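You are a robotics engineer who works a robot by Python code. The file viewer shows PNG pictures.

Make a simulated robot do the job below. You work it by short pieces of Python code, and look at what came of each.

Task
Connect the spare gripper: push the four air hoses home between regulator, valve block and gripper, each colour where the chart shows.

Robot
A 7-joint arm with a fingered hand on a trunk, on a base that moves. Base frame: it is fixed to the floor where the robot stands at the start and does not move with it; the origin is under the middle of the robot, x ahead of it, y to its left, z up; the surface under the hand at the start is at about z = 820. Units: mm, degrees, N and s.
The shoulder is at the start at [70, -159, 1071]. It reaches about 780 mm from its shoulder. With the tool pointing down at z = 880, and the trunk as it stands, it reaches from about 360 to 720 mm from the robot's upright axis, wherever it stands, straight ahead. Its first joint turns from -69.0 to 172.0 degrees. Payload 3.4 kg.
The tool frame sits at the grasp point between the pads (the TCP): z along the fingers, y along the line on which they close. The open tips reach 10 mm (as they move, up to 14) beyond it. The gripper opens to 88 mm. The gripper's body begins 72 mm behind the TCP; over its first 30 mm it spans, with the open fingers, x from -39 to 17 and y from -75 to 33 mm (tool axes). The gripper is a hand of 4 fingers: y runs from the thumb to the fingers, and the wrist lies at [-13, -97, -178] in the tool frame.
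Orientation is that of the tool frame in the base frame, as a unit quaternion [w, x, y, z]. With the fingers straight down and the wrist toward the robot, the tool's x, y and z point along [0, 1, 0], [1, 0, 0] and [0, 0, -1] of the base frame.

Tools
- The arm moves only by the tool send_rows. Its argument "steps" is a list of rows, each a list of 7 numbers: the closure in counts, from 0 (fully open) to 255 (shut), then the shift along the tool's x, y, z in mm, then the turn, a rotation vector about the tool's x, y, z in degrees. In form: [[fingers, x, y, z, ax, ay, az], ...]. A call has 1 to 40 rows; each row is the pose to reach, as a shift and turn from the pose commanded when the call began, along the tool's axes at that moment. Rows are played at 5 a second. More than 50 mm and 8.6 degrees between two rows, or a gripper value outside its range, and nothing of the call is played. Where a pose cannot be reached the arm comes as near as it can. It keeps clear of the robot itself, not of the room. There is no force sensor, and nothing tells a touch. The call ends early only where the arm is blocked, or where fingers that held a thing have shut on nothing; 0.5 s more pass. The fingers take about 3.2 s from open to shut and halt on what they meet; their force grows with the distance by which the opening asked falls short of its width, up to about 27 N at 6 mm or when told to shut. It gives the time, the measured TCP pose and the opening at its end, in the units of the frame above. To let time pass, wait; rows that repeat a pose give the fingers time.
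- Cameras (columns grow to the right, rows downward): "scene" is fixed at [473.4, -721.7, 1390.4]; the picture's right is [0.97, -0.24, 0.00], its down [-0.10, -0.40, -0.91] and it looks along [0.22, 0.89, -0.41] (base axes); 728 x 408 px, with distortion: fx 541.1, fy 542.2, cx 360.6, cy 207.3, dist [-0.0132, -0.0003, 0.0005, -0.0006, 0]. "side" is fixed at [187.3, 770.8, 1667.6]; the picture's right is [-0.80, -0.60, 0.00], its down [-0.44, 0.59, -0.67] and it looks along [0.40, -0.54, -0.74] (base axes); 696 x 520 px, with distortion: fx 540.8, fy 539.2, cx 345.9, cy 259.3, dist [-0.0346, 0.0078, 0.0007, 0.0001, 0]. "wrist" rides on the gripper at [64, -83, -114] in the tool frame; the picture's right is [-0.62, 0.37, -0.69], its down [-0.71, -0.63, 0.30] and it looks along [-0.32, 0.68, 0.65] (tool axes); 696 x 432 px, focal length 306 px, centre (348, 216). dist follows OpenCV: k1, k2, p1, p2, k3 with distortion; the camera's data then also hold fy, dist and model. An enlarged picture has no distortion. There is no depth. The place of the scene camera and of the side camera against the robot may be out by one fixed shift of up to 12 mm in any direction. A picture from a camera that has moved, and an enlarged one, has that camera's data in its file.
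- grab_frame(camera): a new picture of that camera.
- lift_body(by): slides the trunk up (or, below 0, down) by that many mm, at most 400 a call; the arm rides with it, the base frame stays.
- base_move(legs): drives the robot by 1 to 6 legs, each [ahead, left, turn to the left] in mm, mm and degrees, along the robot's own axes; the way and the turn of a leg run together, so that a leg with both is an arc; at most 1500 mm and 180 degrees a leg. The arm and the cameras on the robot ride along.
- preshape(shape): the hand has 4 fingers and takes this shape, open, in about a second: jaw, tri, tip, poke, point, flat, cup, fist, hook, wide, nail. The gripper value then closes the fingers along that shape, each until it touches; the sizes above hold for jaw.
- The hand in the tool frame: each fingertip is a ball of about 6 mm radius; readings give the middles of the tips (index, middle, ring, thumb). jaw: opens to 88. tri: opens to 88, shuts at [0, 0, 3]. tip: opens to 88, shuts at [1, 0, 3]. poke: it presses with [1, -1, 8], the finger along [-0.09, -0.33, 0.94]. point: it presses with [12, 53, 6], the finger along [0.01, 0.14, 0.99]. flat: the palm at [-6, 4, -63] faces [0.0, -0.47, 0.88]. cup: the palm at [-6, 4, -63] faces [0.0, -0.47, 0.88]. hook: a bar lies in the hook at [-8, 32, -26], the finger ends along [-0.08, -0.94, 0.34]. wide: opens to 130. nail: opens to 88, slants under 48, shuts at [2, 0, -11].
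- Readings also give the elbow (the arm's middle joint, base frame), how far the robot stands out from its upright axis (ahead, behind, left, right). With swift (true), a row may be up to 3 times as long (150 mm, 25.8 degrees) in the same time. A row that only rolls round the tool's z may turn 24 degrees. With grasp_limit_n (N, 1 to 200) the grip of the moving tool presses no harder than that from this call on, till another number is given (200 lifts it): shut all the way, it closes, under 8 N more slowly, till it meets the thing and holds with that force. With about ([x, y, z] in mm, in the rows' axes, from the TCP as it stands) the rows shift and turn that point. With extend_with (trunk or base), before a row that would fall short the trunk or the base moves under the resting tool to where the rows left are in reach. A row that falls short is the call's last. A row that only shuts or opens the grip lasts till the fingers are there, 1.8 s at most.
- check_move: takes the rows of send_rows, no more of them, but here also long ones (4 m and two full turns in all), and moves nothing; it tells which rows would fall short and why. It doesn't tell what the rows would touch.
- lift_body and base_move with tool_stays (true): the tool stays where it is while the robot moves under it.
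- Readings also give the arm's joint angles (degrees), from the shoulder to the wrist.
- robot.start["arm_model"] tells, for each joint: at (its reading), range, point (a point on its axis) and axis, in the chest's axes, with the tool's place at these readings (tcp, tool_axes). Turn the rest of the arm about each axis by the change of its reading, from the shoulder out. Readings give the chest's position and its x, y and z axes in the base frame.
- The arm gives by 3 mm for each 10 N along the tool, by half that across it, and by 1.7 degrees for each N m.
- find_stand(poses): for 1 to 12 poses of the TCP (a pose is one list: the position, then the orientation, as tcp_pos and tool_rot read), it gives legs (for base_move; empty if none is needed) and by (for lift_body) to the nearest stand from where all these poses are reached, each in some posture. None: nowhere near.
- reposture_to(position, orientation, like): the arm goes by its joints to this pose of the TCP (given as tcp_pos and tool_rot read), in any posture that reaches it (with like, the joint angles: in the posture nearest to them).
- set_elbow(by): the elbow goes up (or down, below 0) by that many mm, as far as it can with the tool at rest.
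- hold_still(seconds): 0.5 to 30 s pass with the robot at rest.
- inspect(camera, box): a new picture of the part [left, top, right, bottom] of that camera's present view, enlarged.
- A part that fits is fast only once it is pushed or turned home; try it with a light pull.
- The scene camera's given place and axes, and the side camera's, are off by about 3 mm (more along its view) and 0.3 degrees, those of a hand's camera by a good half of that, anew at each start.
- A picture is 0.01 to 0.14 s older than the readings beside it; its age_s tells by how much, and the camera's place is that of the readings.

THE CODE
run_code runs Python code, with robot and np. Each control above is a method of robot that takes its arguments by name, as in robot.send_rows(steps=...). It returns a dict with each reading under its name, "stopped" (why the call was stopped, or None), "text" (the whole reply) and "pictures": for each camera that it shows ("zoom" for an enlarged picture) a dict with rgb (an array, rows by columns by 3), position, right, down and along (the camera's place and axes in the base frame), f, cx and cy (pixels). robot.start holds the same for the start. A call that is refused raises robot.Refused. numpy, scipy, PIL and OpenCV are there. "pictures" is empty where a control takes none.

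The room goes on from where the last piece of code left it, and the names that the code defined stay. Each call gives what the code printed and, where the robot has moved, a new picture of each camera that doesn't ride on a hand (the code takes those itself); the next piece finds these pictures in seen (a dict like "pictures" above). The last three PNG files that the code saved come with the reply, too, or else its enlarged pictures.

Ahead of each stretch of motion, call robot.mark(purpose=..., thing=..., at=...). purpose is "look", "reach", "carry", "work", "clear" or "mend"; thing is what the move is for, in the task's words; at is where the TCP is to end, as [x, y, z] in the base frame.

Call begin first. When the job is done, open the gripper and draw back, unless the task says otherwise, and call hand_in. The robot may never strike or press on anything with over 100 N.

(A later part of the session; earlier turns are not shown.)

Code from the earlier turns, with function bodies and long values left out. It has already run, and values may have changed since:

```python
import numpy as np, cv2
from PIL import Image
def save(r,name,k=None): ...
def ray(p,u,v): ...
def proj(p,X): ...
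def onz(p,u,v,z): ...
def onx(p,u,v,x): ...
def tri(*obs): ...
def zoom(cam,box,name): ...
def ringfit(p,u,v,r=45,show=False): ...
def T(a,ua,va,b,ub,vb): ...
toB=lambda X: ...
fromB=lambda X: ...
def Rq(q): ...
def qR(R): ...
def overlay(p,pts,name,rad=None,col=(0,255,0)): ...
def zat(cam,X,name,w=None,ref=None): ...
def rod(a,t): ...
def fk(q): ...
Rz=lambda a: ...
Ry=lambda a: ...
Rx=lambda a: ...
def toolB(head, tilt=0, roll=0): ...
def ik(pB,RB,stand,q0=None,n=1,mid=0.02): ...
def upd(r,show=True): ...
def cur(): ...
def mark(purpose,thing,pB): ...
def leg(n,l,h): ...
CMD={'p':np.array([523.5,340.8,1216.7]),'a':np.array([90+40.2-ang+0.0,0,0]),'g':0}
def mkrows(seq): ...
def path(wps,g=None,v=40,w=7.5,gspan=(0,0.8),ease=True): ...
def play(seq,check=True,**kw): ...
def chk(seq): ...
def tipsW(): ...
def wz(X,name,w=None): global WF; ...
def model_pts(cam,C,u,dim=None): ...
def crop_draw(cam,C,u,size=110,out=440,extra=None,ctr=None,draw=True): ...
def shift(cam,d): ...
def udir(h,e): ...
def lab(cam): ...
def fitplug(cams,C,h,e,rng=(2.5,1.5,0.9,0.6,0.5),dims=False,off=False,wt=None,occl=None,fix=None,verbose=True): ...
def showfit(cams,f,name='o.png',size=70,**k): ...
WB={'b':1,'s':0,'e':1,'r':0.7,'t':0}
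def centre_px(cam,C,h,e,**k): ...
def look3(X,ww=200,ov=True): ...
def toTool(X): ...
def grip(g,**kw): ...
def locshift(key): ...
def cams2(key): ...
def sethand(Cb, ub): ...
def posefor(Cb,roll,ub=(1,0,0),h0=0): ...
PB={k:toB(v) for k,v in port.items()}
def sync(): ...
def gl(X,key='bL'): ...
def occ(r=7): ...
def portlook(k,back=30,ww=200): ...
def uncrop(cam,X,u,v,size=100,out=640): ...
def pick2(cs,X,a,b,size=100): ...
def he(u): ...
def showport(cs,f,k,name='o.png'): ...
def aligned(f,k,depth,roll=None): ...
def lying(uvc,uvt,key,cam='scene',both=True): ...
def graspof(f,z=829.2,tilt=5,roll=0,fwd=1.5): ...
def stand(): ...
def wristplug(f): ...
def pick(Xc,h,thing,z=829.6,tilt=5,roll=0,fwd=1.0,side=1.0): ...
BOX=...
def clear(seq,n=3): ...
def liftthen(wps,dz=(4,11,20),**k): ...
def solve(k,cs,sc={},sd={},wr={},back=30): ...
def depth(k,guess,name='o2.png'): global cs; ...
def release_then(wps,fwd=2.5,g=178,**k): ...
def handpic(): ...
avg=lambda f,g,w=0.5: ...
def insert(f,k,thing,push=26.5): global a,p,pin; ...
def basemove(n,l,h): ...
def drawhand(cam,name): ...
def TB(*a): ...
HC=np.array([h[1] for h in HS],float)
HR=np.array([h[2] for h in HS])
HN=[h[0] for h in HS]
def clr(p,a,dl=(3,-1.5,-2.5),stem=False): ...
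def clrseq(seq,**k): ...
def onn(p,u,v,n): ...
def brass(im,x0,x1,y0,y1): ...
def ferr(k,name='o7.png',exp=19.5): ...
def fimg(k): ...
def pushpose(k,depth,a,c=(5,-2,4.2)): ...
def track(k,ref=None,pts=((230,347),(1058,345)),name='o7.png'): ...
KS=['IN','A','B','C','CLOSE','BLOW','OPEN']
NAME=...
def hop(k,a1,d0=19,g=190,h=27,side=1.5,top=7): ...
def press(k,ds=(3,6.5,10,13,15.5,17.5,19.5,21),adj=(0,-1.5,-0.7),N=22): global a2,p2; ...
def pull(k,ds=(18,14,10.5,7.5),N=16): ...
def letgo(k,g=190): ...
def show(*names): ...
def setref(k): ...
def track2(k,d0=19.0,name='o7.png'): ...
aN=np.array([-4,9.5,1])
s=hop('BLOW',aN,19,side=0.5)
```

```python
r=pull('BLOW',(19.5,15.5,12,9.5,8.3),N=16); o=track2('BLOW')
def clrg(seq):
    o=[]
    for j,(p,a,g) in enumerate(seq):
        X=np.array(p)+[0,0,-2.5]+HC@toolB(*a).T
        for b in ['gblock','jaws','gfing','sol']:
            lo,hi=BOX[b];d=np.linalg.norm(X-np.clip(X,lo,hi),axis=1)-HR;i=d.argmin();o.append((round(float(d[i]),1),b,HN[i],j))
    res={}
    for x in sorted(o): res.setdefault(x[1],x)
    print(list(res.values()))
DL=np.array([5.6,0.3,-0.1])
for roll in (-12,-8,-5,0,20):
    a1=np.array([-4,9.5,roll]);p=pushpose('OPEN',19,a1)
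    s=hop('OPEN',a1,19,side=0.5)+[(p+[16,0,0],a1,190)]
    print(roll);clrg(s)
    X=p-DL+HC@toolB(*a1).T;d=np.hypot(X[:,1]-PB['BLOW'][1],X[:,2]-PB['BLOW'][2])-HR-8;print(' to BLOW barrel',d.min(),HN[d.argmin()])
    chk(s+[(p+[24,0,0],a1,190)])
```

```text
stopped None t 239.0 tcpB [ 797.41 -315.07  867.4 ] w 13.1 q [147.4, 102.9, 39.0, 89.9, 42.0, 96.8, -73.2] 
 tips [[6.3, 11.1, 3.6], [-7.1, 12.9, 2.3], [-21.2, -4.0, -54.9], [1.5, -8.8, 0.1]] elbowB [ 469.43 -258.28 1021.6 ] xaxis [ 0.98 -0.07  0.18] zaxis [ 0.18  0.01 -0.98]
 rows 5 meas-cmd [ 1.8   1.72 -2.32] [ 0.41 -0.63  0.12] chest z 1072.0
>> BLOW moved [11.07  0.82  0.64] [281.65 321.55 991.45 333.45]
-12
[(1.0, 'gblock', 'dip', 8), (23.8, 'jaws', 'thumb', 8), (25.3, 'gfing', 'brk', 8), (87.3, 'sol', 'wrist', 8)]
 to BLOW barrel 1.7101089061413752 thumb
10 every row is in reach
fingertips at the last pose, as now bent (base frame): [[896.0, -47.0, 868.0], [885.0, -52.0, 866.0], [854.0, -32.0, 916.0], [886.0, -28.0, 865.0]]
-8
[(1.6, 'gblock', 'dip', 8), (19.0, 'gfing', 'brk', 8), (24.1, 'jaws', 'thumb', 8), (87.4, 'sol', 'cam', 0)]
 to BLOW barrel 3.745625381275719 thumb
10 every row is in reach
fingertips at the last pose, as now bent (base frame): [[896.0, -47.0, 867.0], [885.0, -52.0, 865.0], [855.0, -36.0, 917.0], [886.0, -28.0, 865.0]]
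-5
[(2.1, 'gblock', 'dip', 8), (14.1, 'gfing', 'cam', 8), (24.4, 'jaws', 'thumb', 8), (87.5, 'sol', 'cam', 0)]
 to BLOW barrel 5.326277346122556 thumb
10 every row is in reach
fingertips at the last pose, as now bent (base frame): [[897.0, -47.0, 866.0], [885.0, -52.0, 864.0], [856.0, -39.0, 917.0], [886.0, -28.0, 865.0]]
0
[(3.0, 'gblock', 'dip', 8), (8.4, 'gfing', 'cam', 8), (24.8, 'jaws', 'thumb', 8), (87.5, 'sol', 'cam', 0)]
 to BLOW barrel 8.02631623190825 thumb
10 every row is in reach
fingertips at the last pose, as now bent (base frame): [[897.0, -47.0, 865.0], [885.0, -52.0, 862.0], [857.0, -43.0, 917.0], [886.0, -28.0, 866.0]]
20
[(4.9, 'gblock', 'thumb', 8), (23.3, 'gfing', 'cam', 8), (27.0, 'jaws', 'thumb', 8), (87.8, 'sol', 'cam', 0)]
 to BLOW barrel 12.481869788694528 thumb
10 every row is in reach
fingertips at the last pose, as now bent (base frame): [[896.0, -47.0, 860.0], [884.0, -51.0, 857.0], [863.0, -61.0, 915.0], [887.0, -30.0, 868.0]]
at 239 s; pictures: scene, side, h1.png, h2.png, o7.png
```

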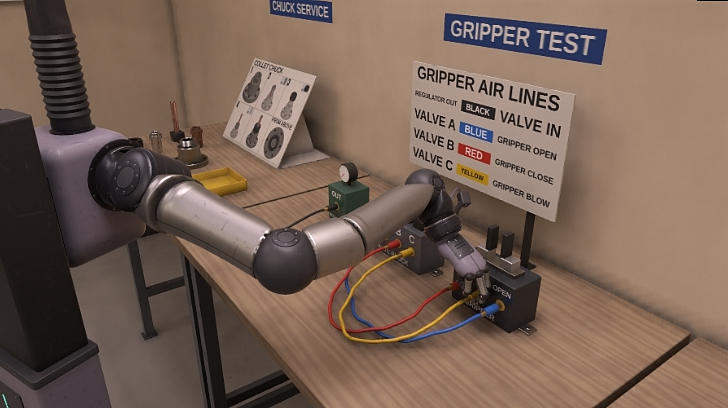

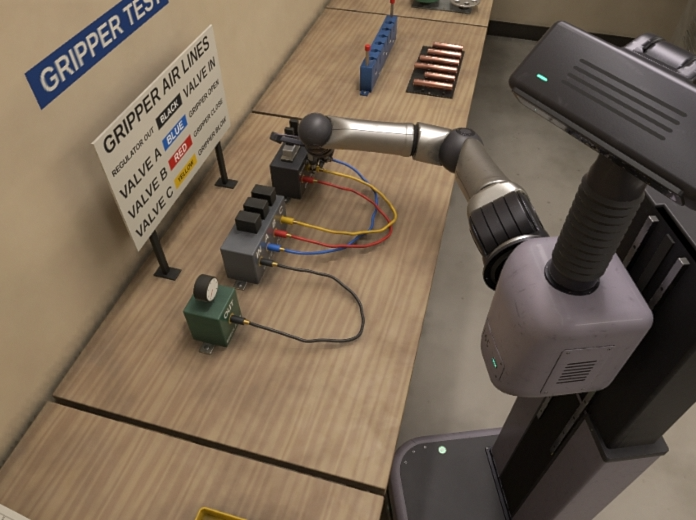

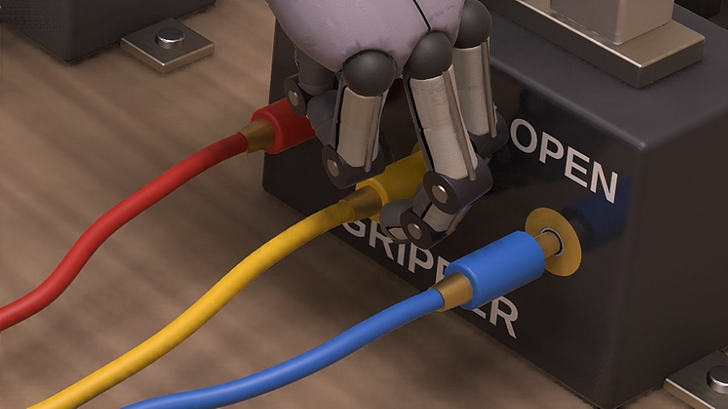

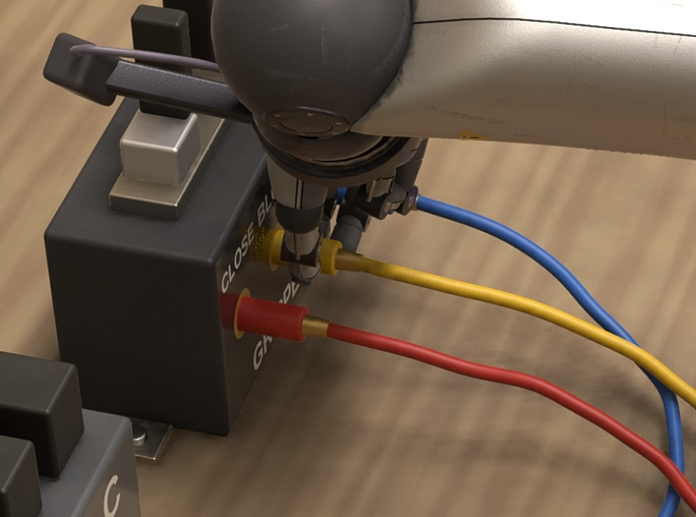

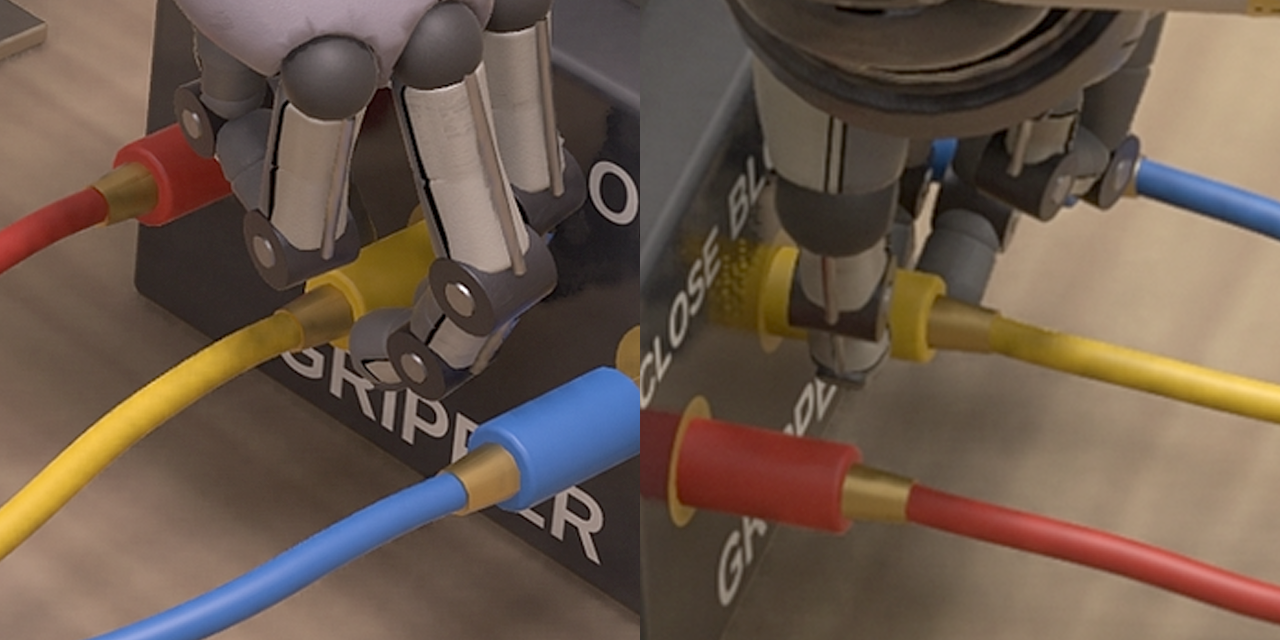

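```python
letgo('BLOW')
aO=np.array([-4,9.5,19.])
s=hop('OPEN',aO,19,side=0.5,h=29); clrg(s)
for p,a,g in s:
    T=np.array([[7,17,3.5],[0,-18,2],[-8,33,-12]])@toolB(*a).T+p-DL
    print(p,a,[np.round(np.hypot(T[:,1]-PB[k][1],T[:,2]-PB[k][2])-[14,14,17],1) for k in ('BLOW','OPEN')])
mark('reach',NAME['OPEN'],s[-1][0]); r=play(s)
setref('OPEN'); track2('OPEN'); handpic(); show('o7.png')
```

```text
stopped None t 240.3 tcpB [ 795.29 -314.99  867.  ] w 22.2 q [147.4, 103.0, 38.9, 90.0, 42.1, 97.0, -73.0] 
 tips [[6.6, 17.1, 3.3], [-6.5, 16.9, 3.1], [-21.0, -6.3, -48.2], [2.1, -17.4, 2.3]] elbowB [ 468.86 -259.45 1019.5 ] xaxis [ 0.98 -0.07  0.17] zaxis [ 0.17  0.01 -0.98]
 rows 1 meas-cmd [-0.32  1.8  -2.72] [ 0.34 -0.49 -0.13] chest z 1071.3
[(9.9, 'gblock', 'dip', 0), (22.8, 'gfing', 'cam', 8), (33.0, 'jaws', 'pip', 0), (87.5, 'sol', 'cam', 0)]
[ 794.35 -316.63  875.29] [-4.   9.5  1. ] [array([ 5.3,  4.6, 21.2]), array([12.4, 47.4,  4.7])]
[ 791.75 -316.46  886.4 ] [-4.   9.5  1. ] [array([11.1, 11.3, 27.6]), array([17.2, 49.9, 14.9])]
[ 788.21 -322.1   896.58] [-4.    9.5   2.94] [array([21.9, 17.5, 38.2]), array([19.8, 48.8, 22.4])]
[ 786.88 -336.1   898.92] [-4.    9.5   7.72] [array([32.6, 19.1, 49. ]), array([14.8, 39.2, 22.8])]
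[ 785.2  -350.22  898.66] [-4.    9.5  12.54] [array([43.4, 24. , 59.8]), array([13.4, 29.9, 26. ])]
[ 783.41 -363.93  895.26] [-4.    9.5  17.22] [array([53.7, 30.4, 70. ]), array([15.8, 21.1, 31.1])]
[ 783.65 -368.47  883.96] [-4.   9.5 19. ] [array([55.2, 27.2, 71.1]), array([12.6,  9.4, 28.9])]
[ 785.99 -364.7   873.49] [-4.   9.5 19. ] [array([50.7, 19.2, 66. ]), array([ 6.9,  2.8, 22.4])]
[ 787.21 -361.73  868.78] [-4.   9.5 19. ] [array([47.9, 15. , 62.8]), array([ 4.6,  2.8, 19. ])]
stopped None t 242.6 tcpB [ 786.02 -361.86  865.  ] w 23.0 q [148.4, 105.4, 48.3, 73.3, 54.9, 91.8, -90.0] 
 tips [[6.6, 17.1, 3.3], [-7.9, 17.0, 3.3], [-21.3, -5.7, -46.1], [-0.2, -18.3, 2.4]] elbowB [ 462.09 -260.54 1013.9 ] xaxis [ 0.98 -0.13  0.16] zaxis [ 0.19  0.31 -0.93]
 rows 9 meas-cmd [-1.19 -0.13 -3.78] [ 0.18 -0.3  -0.2 ] chest z 1072.5
>> OPEN moved [ 0.01  0.   -0.01] [ 232.85  352.15 1059.75  343.85]
at 243 s; pictures: scene, side, h2.png, w1.png, o7.png
```

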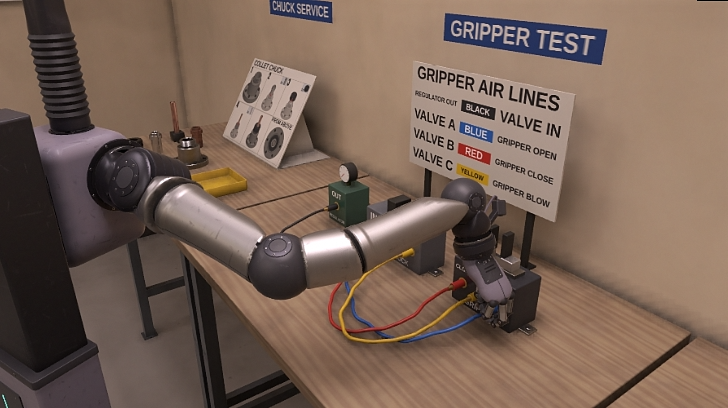

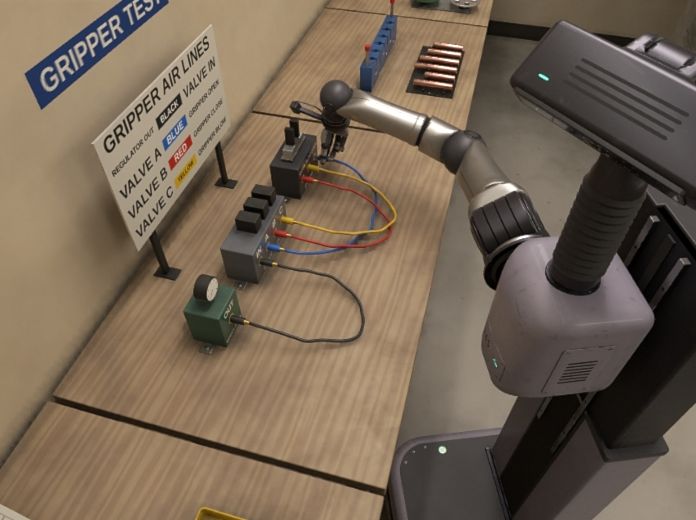

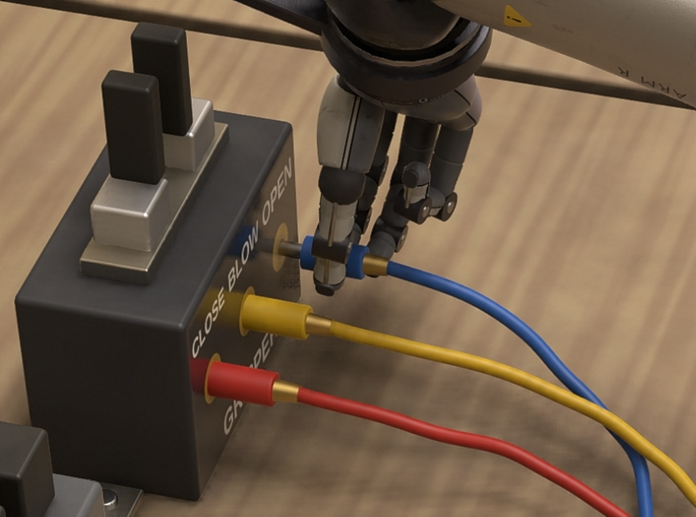

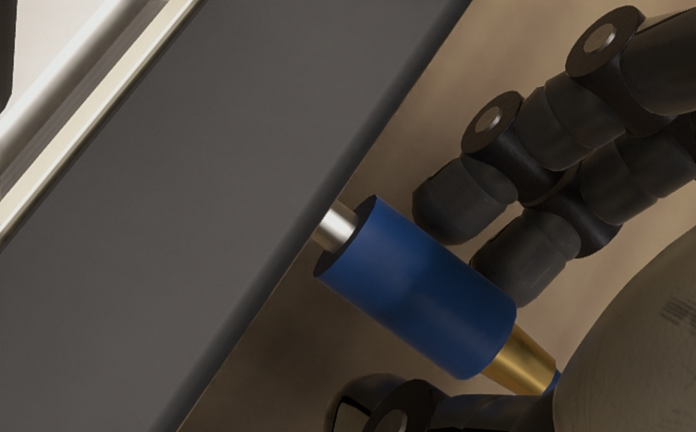

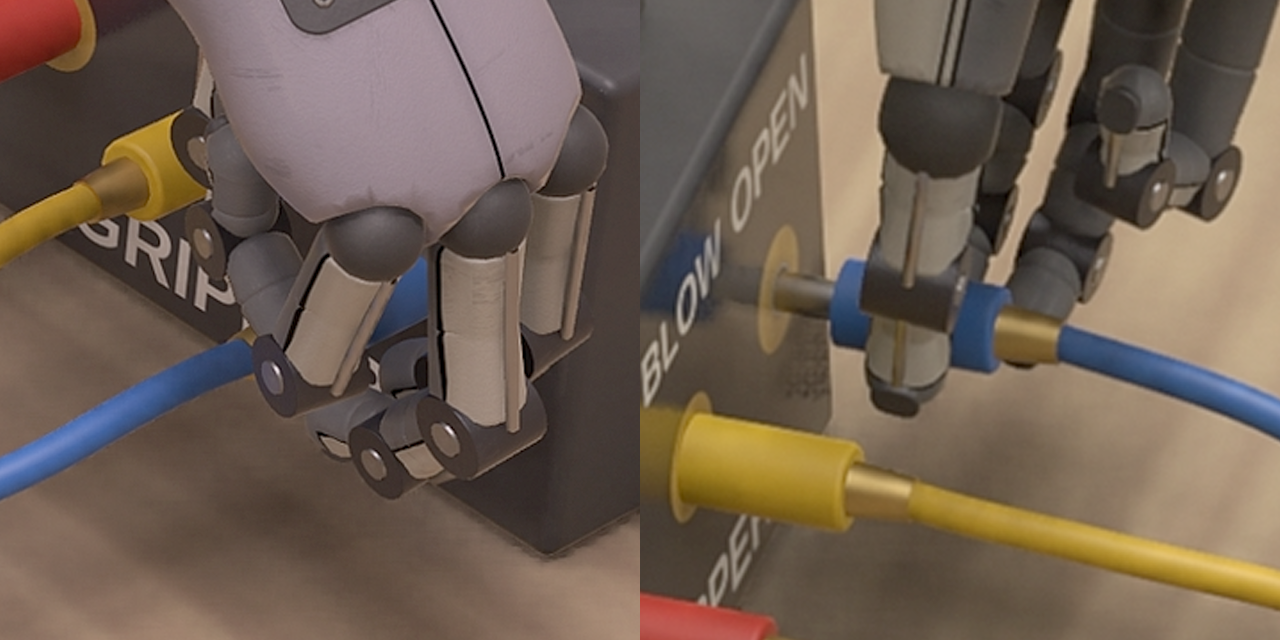

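```python
r=press('OPEN',ds=(3,6.5,10,13,16,18.5,20.6,22.3),adj=(0.4,0.0,0.3)); track2('OPEN'); handpic(); show('o7.png')
```

```text
stopped None t 244.0 tcpB [ 785.8  -361.88  864.7 ] w 13.1 q [148.4, 105.5, 48.4, 73.4, 54.8, 91.8, -89.9] 
 tips [[6.5, 12.3, 3.1], [-7.4, 12.6, 1.4], [-20.5, -5.9, -52.4], [-0.4, -8.9, 0.8]] elbowB [ 462.09 -260.54 1013.9 ] xaxis [ 0.98 -0.13  0.16] zaxis [ 0.19  0.31 -0.93]
 rows 2 meas-cmd [-1.82 -0.15 -4.38] [ 0.18 -0.3  -0.2 ] chest z 1072.5
stopped None t 246.2 tcpB [ 802.09 -362.83  866.3 ] w 12.2 q [149.4, 98.5, 39.5, 66.2, 62.1, 86.6, -88.9] 
 tips [[6.6, 11.3, 1.5], [-8.1, 11.1, 2.0], [-21.0, -3.6, -55.0], [-3.6, -8.6, 0.4]] elbowB [ 481.47 -255.29 1042.5 ] xaxis [ 0.98 -0.13  0.15] zaxis [ 0.19  0.31 -0.93]
 rows 8 meas-cmd [-7.83 -1.1  -2.78] [ 0.3   0.19 -0.36] chest z 1071.8
t: 246.2
tcp_pos: [879.3, -42.7, 866.3]
tool_rot: [-0.177, 0.974, 0.133, 0.054]
grip_width: 12.2
shape: tri
fingertips: [[6.6, 11.3, 1.5], [-8.1, 11.1, 2.0], [-21.0, -3.6, -55.0], [-3.6, -8.6, 0.4]]
joint angles: [149.4, 98.5, 39.5, 66.2, 62.1, 86.6, -88.9]
elbow: [541.6, -60.5, 1042.5]
joints allow a turn about the tool's z of: [30.0, -70.0]
trunk travel left (down, up): [-694.0, 146.0]
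robot x, y, heading: [191.3, 201.1, 43.5]
stands out: [419.0, 252.0, 258.0, 705.0]
chest position: [184.8, 201.3, 1071.8]
chest axes: [[0.7281, 0.6854, 0.0034], [-0.6854, 0.7281, 0.0004], [-0.0022, -0.0026, 1.0]]
>> OPEN moved [10.8  -0.68  0.35] [284.85 328.35 994.75 328.45]
at 246 s; pictures: scene, side, h2.png, w1.png, o7.png
```

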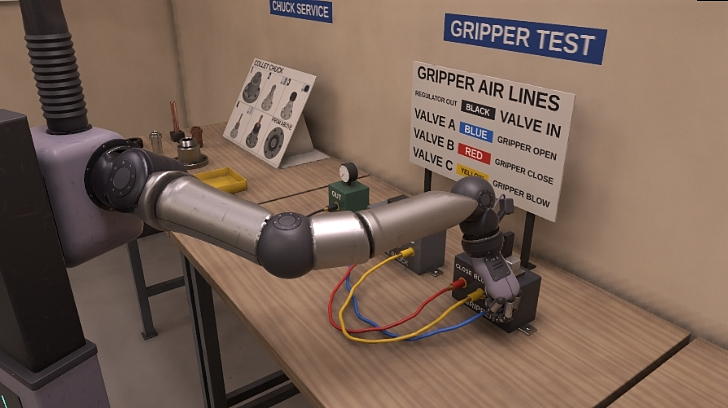

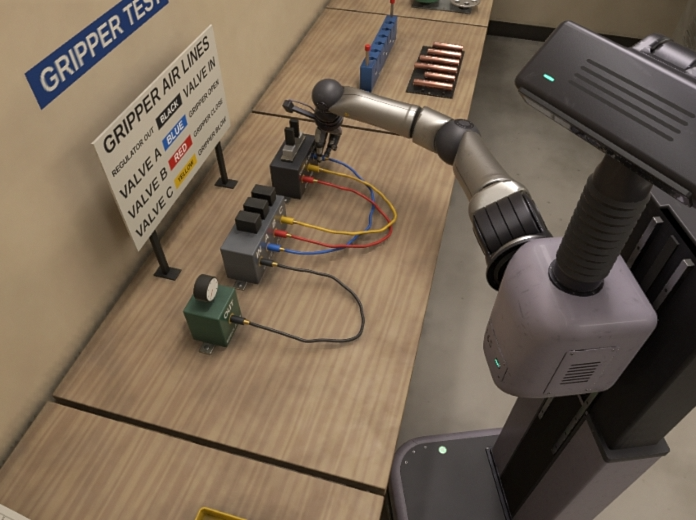

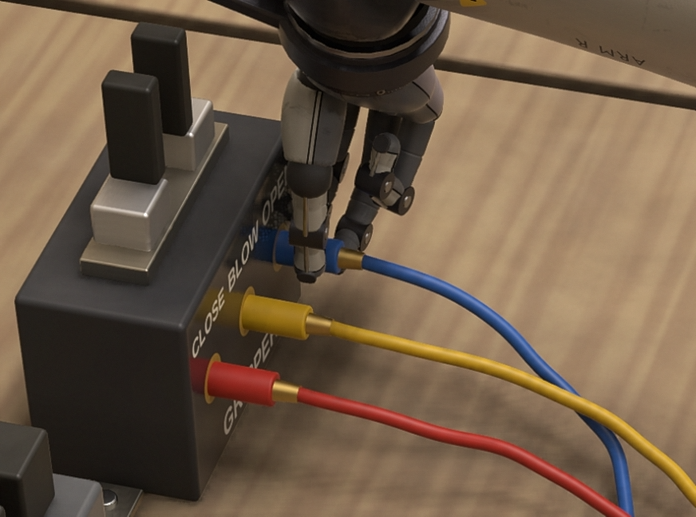

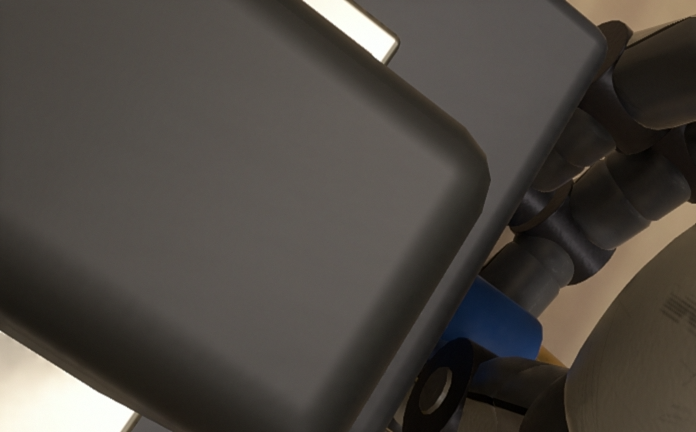

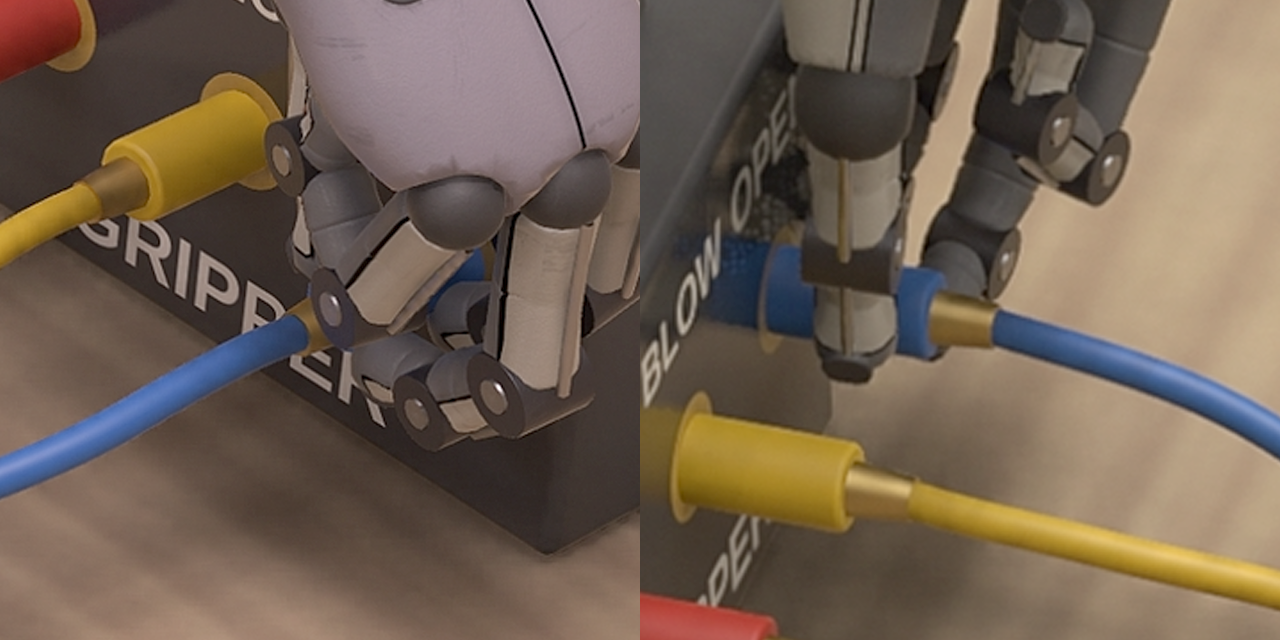

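```python
r=pull('OPEN',(19.5,15.5,12,10,8.6),N=16); o=track2('OPEN')
pn=CMD['p'];a=CMD['a'];up=-toolB(*a)[:,2]
sv=dict(CMD);CMD['g']=190
sF=path([(pn+up*26+[-3,0,0],a),(pn+[-40,-6,75],a),(pn+[-85,0,115],a)],g=0,v=32,gspan=(0.22,1.0));CMD.update(sv)
clrg(sF);chk(sF); show('o7.png')
```

```text
stopped None t 247.6 tcpB [ 799.76 -361.38  866.2 ] w 13.3 q [149.1, 102.5, 44.8, 70.4, 57.6, 89.3, -89.3] 
 tips [[6.8, 11.2, 3.8], [-8.1, 12.8, 3.7], [-21.0, -3.6, -55.0], [-1.1, -9.1, 0.7]] elbowB [ 471.88 -256.98 1029.7 ] xaxis [ 0.98 -0.12  0.16] zaxis [ 0.19  0.31 -0.93]
 rows 5 meas-cmd [ 3.55  0.35 -2.88] [ 0.15 -0.33  0.03] chest z 1072.8
>> OPEN moved [10.6   0.24  0.62] [278.65 325.45 993.35 329.65]
[(14.5, 'gblock', 'thumb', 0), (32.6, 'gfing', 'cam', 0), (35.4, 'jaws', 'thumb', 0), (181.7, 'sol', 'cam', 0)]
7 every row is in reach
fingertips at the last pose, as now bent (base frame): [[804.0, -84.0, 975.0], [790.0, -87.0, 973.0], [769.0, -98.0, 1029.0], [790.0, -67.0, 983.0]]
at 248 s; pictures: scene, side, h1.png, h2.png, o7.png
```

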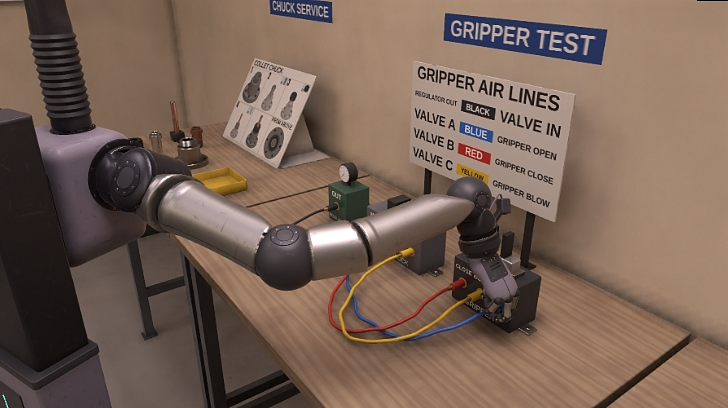

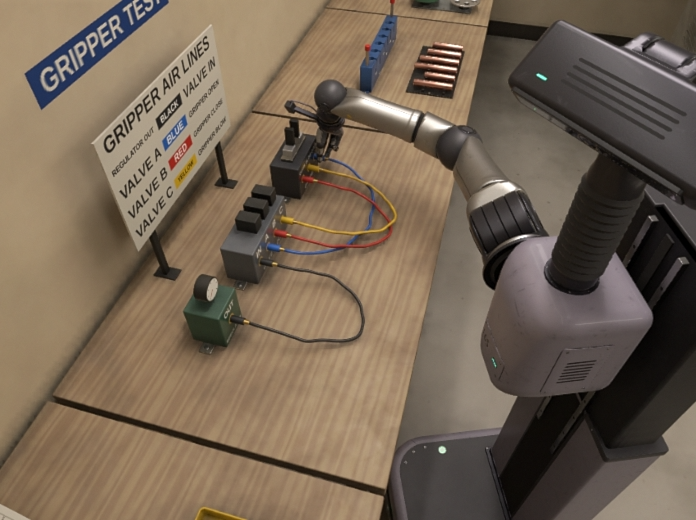

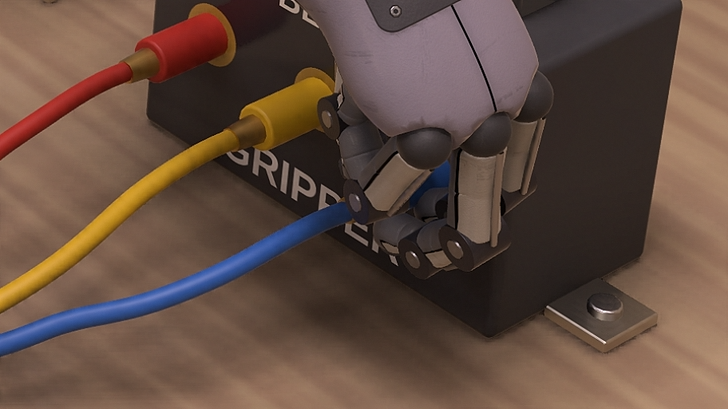

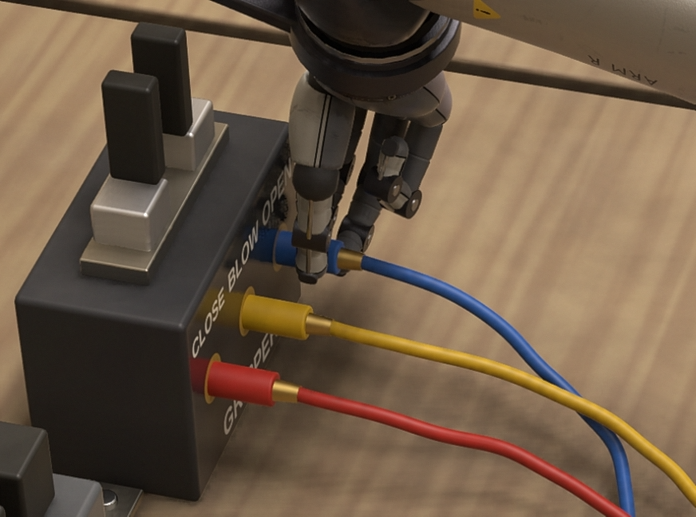

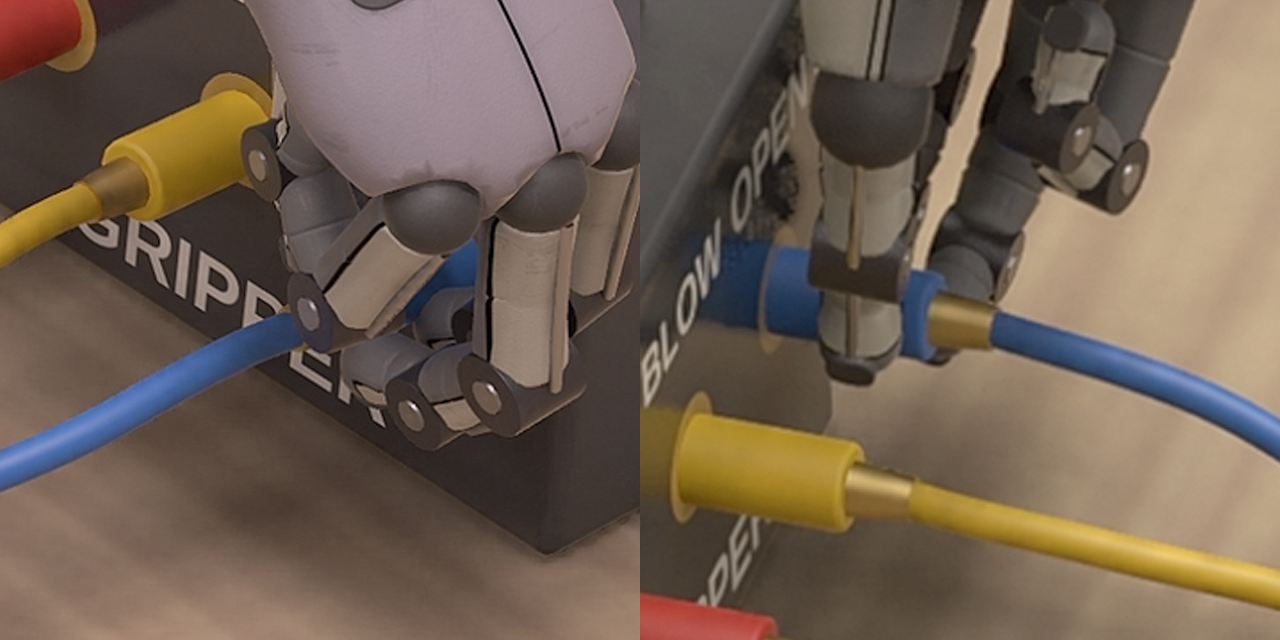

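```python
pn=CMD['p']+[2,0,0];a=CMD['a'];up=-toolB(*a)[:,2]
pF=pn+[-55,-15,135]
mark('clear',NAME['OPEN'],pF)
play([(pn,a,255),(pn,a,190)])
sF=path([(pn+up*28+[-1,0,0],a),(pn+[-25,-13,80],a),(pF,a)],g=60,v=22,gspan=(0.2,1.0)); clrg(sF)
t=chk(sF)
if 'every row' in t: r=play(sF)
ims={k:fimg(k)[0] for k in ['OUT']+KS}
def cut(im): return np.hstack([im[170:420,230:570],im[170:420,700:1040]])
ks=list(ims)
Image.fromarray(np.hstack([np.vstack([cut(ims[k]) for k in ks[:4]]),np.vstack([cut(ims[k]) for k in ks[4:]])])).save('fin.png')
```

```text
stopped None t 249.1 tcpB [ 799.94 -360.37  866.8 ] w 22.1 q [149.1, 102.1, 44.3, 70.0, 58.0, 89.2, -89.2] 
 tips [[6.7, 16.9, 2.3], [-6.8, 16.6, 2.4], [-21.0, -6.3, -46.3], [0.4, -16.3, 2.0]] elbowB [ 472.26 -263.91 1029.4 ] xaxis [ 0.98 -0.12  0.16] zaxis [ 0.19  0.31 -0.93]
 rows 2 meas-cmd [ 1.73  1.36 -2.28] [ 0.19 -0.2  -0.07] chest z 1072.1
[(11.4, 'gblock', 'thumb', 0), (30.2, 'gfing', 'cam', 0), (33.0, 'jaws', 'thumb', 0), (179.4, 'sol', 'cam', 0)]
9 every row is in reach
fingertips at the last pose, as now bent (base frame): [[841.0, -90.0, 993.0], [827.0, -94.0, 991.0], [804.0, -95.0, 1043.0], [824.0, -62.0, 1004.0]]
stopped None t 251.4 tcpB [ 743.04 -377.03 1000.5 ] w 66.5 q [147.6, 102.3, 73.6, 75.4, 47.3, 113.4, -101.5] 
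 tips [[7.7, 38.5, 2.6], [-7.1, 39.6, 3.1], [-21.0, -6.3, -46.3], [-0.5, -39.7, 2.5]] elbowB [ 462.98 -263.47 1040.8 ] xaxis [ 0.98 -0.12  0.16] zaxis [ 0.19  0.31 -0.93]
 rows 9 meas-cmd [-0.17 -0.3  -3.58] [ 0.17 -0.31 -0.09] chest z 1071.9
at 251 s; pictures: scene, side, h1.png, h2.png, fin.png
```

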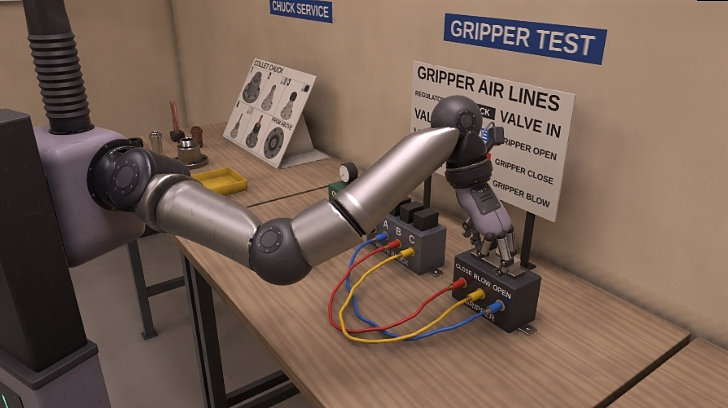

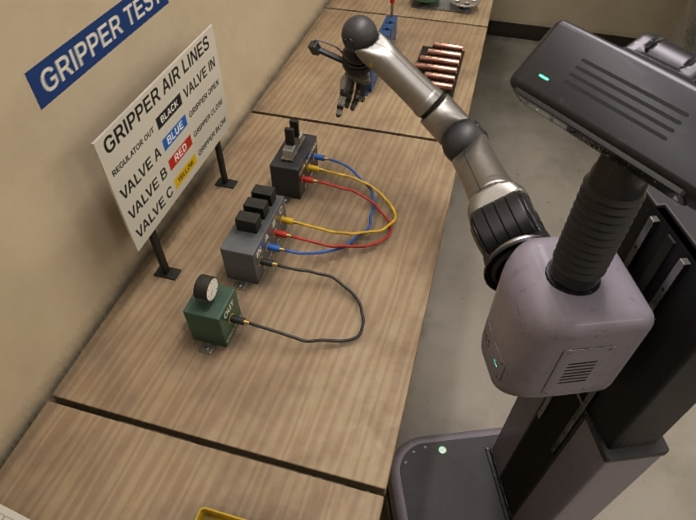

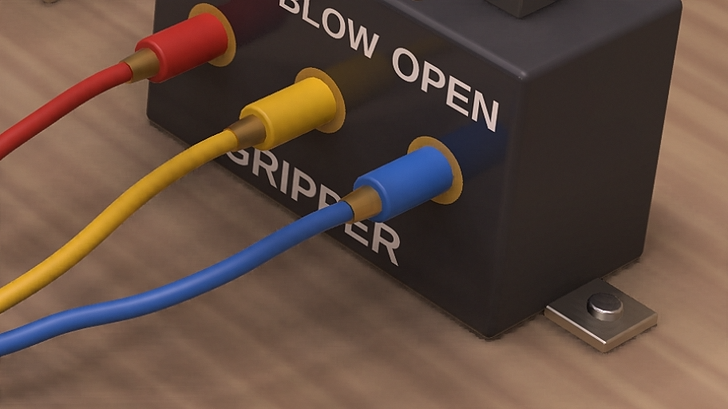

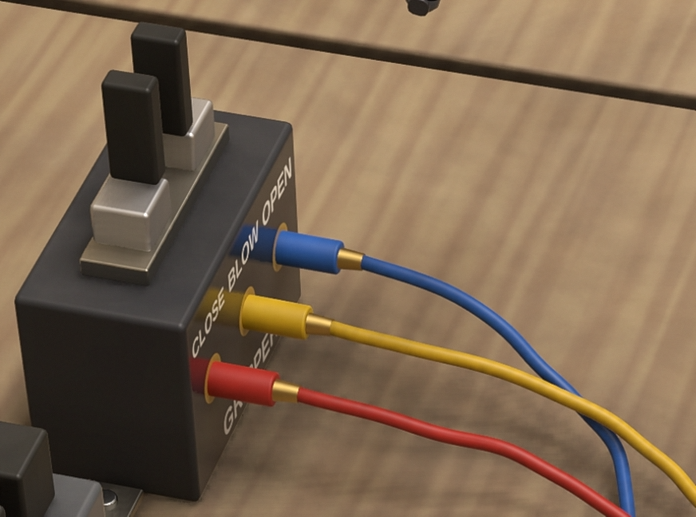

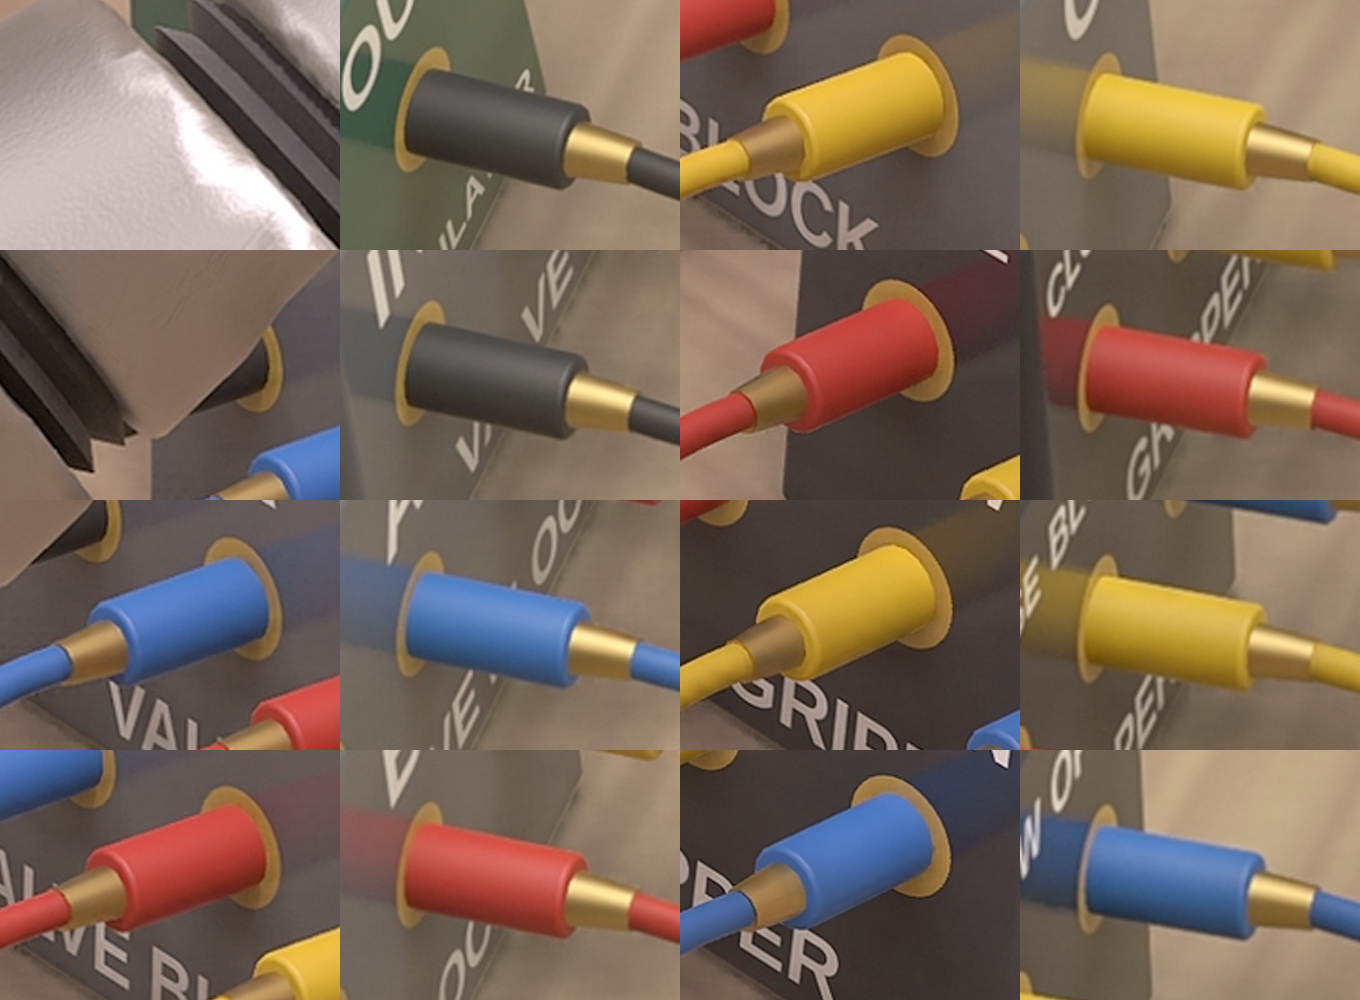

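```python
for k in KS[1:]:
    X=fromB(PB[k]-[20,0,0]); zat('scene',X,'h1');zat('side',X,'h2');cs=cams2(k)
    g=fitplug(cs,fromB(PB[k]-[12.8,0,0]),0,0,wt=WB,rng=(2,1.2,.8,.5,.4),verbose=False)
    print(k,toB(g[0])-PB[k]+[42.8,0,0],np.array(g[1:]))
zat('side',fromB(PB['A']-[20,20,0]),'h2');zat('scene',fromB(PB['B']-[20,0,0]),'h1');
r=robot.grab_frame(camera='wrist');Image.fromarray(r['pictures']['wrist']['rgb']).save('a3.png')
```

```text
A [29.96 -0.08 -0.14] [0.32 0.58]
B [30.06  0.35  0.17] [-0.48  0.09]
C [30.09  0.5   0.09] [-0.77  0.1 ]
CLOSE [29.96  0.08  0.13] [-0.22  0.35]
BLOW [29.92  0.43  0.04] [-0.49  0.43]
OPEN [29.89  0.36  0.21] [-0.8   0.25]
at 251 s; pictures: h2.png, h1.png, a3.png
```

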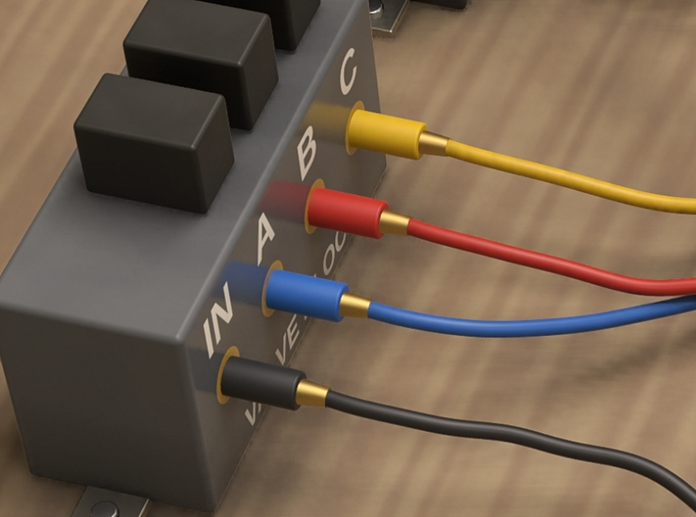

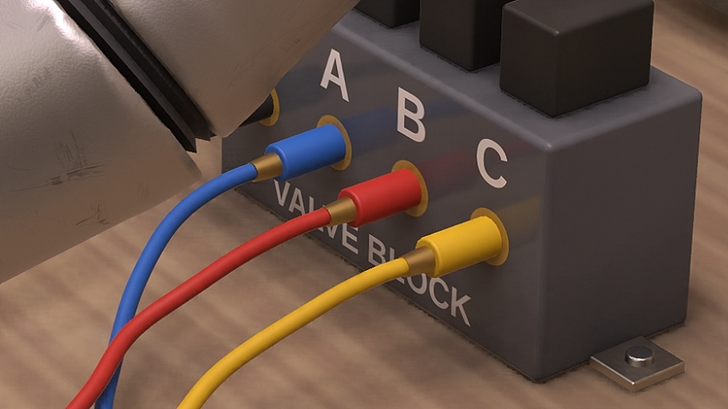

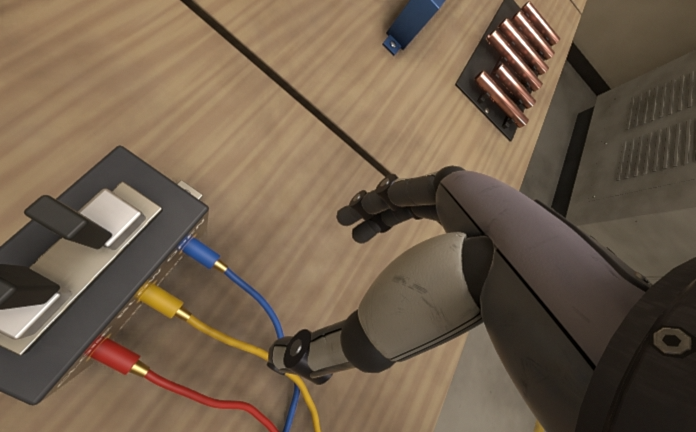

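Request:
hand_in()

```text
Handed in.
```

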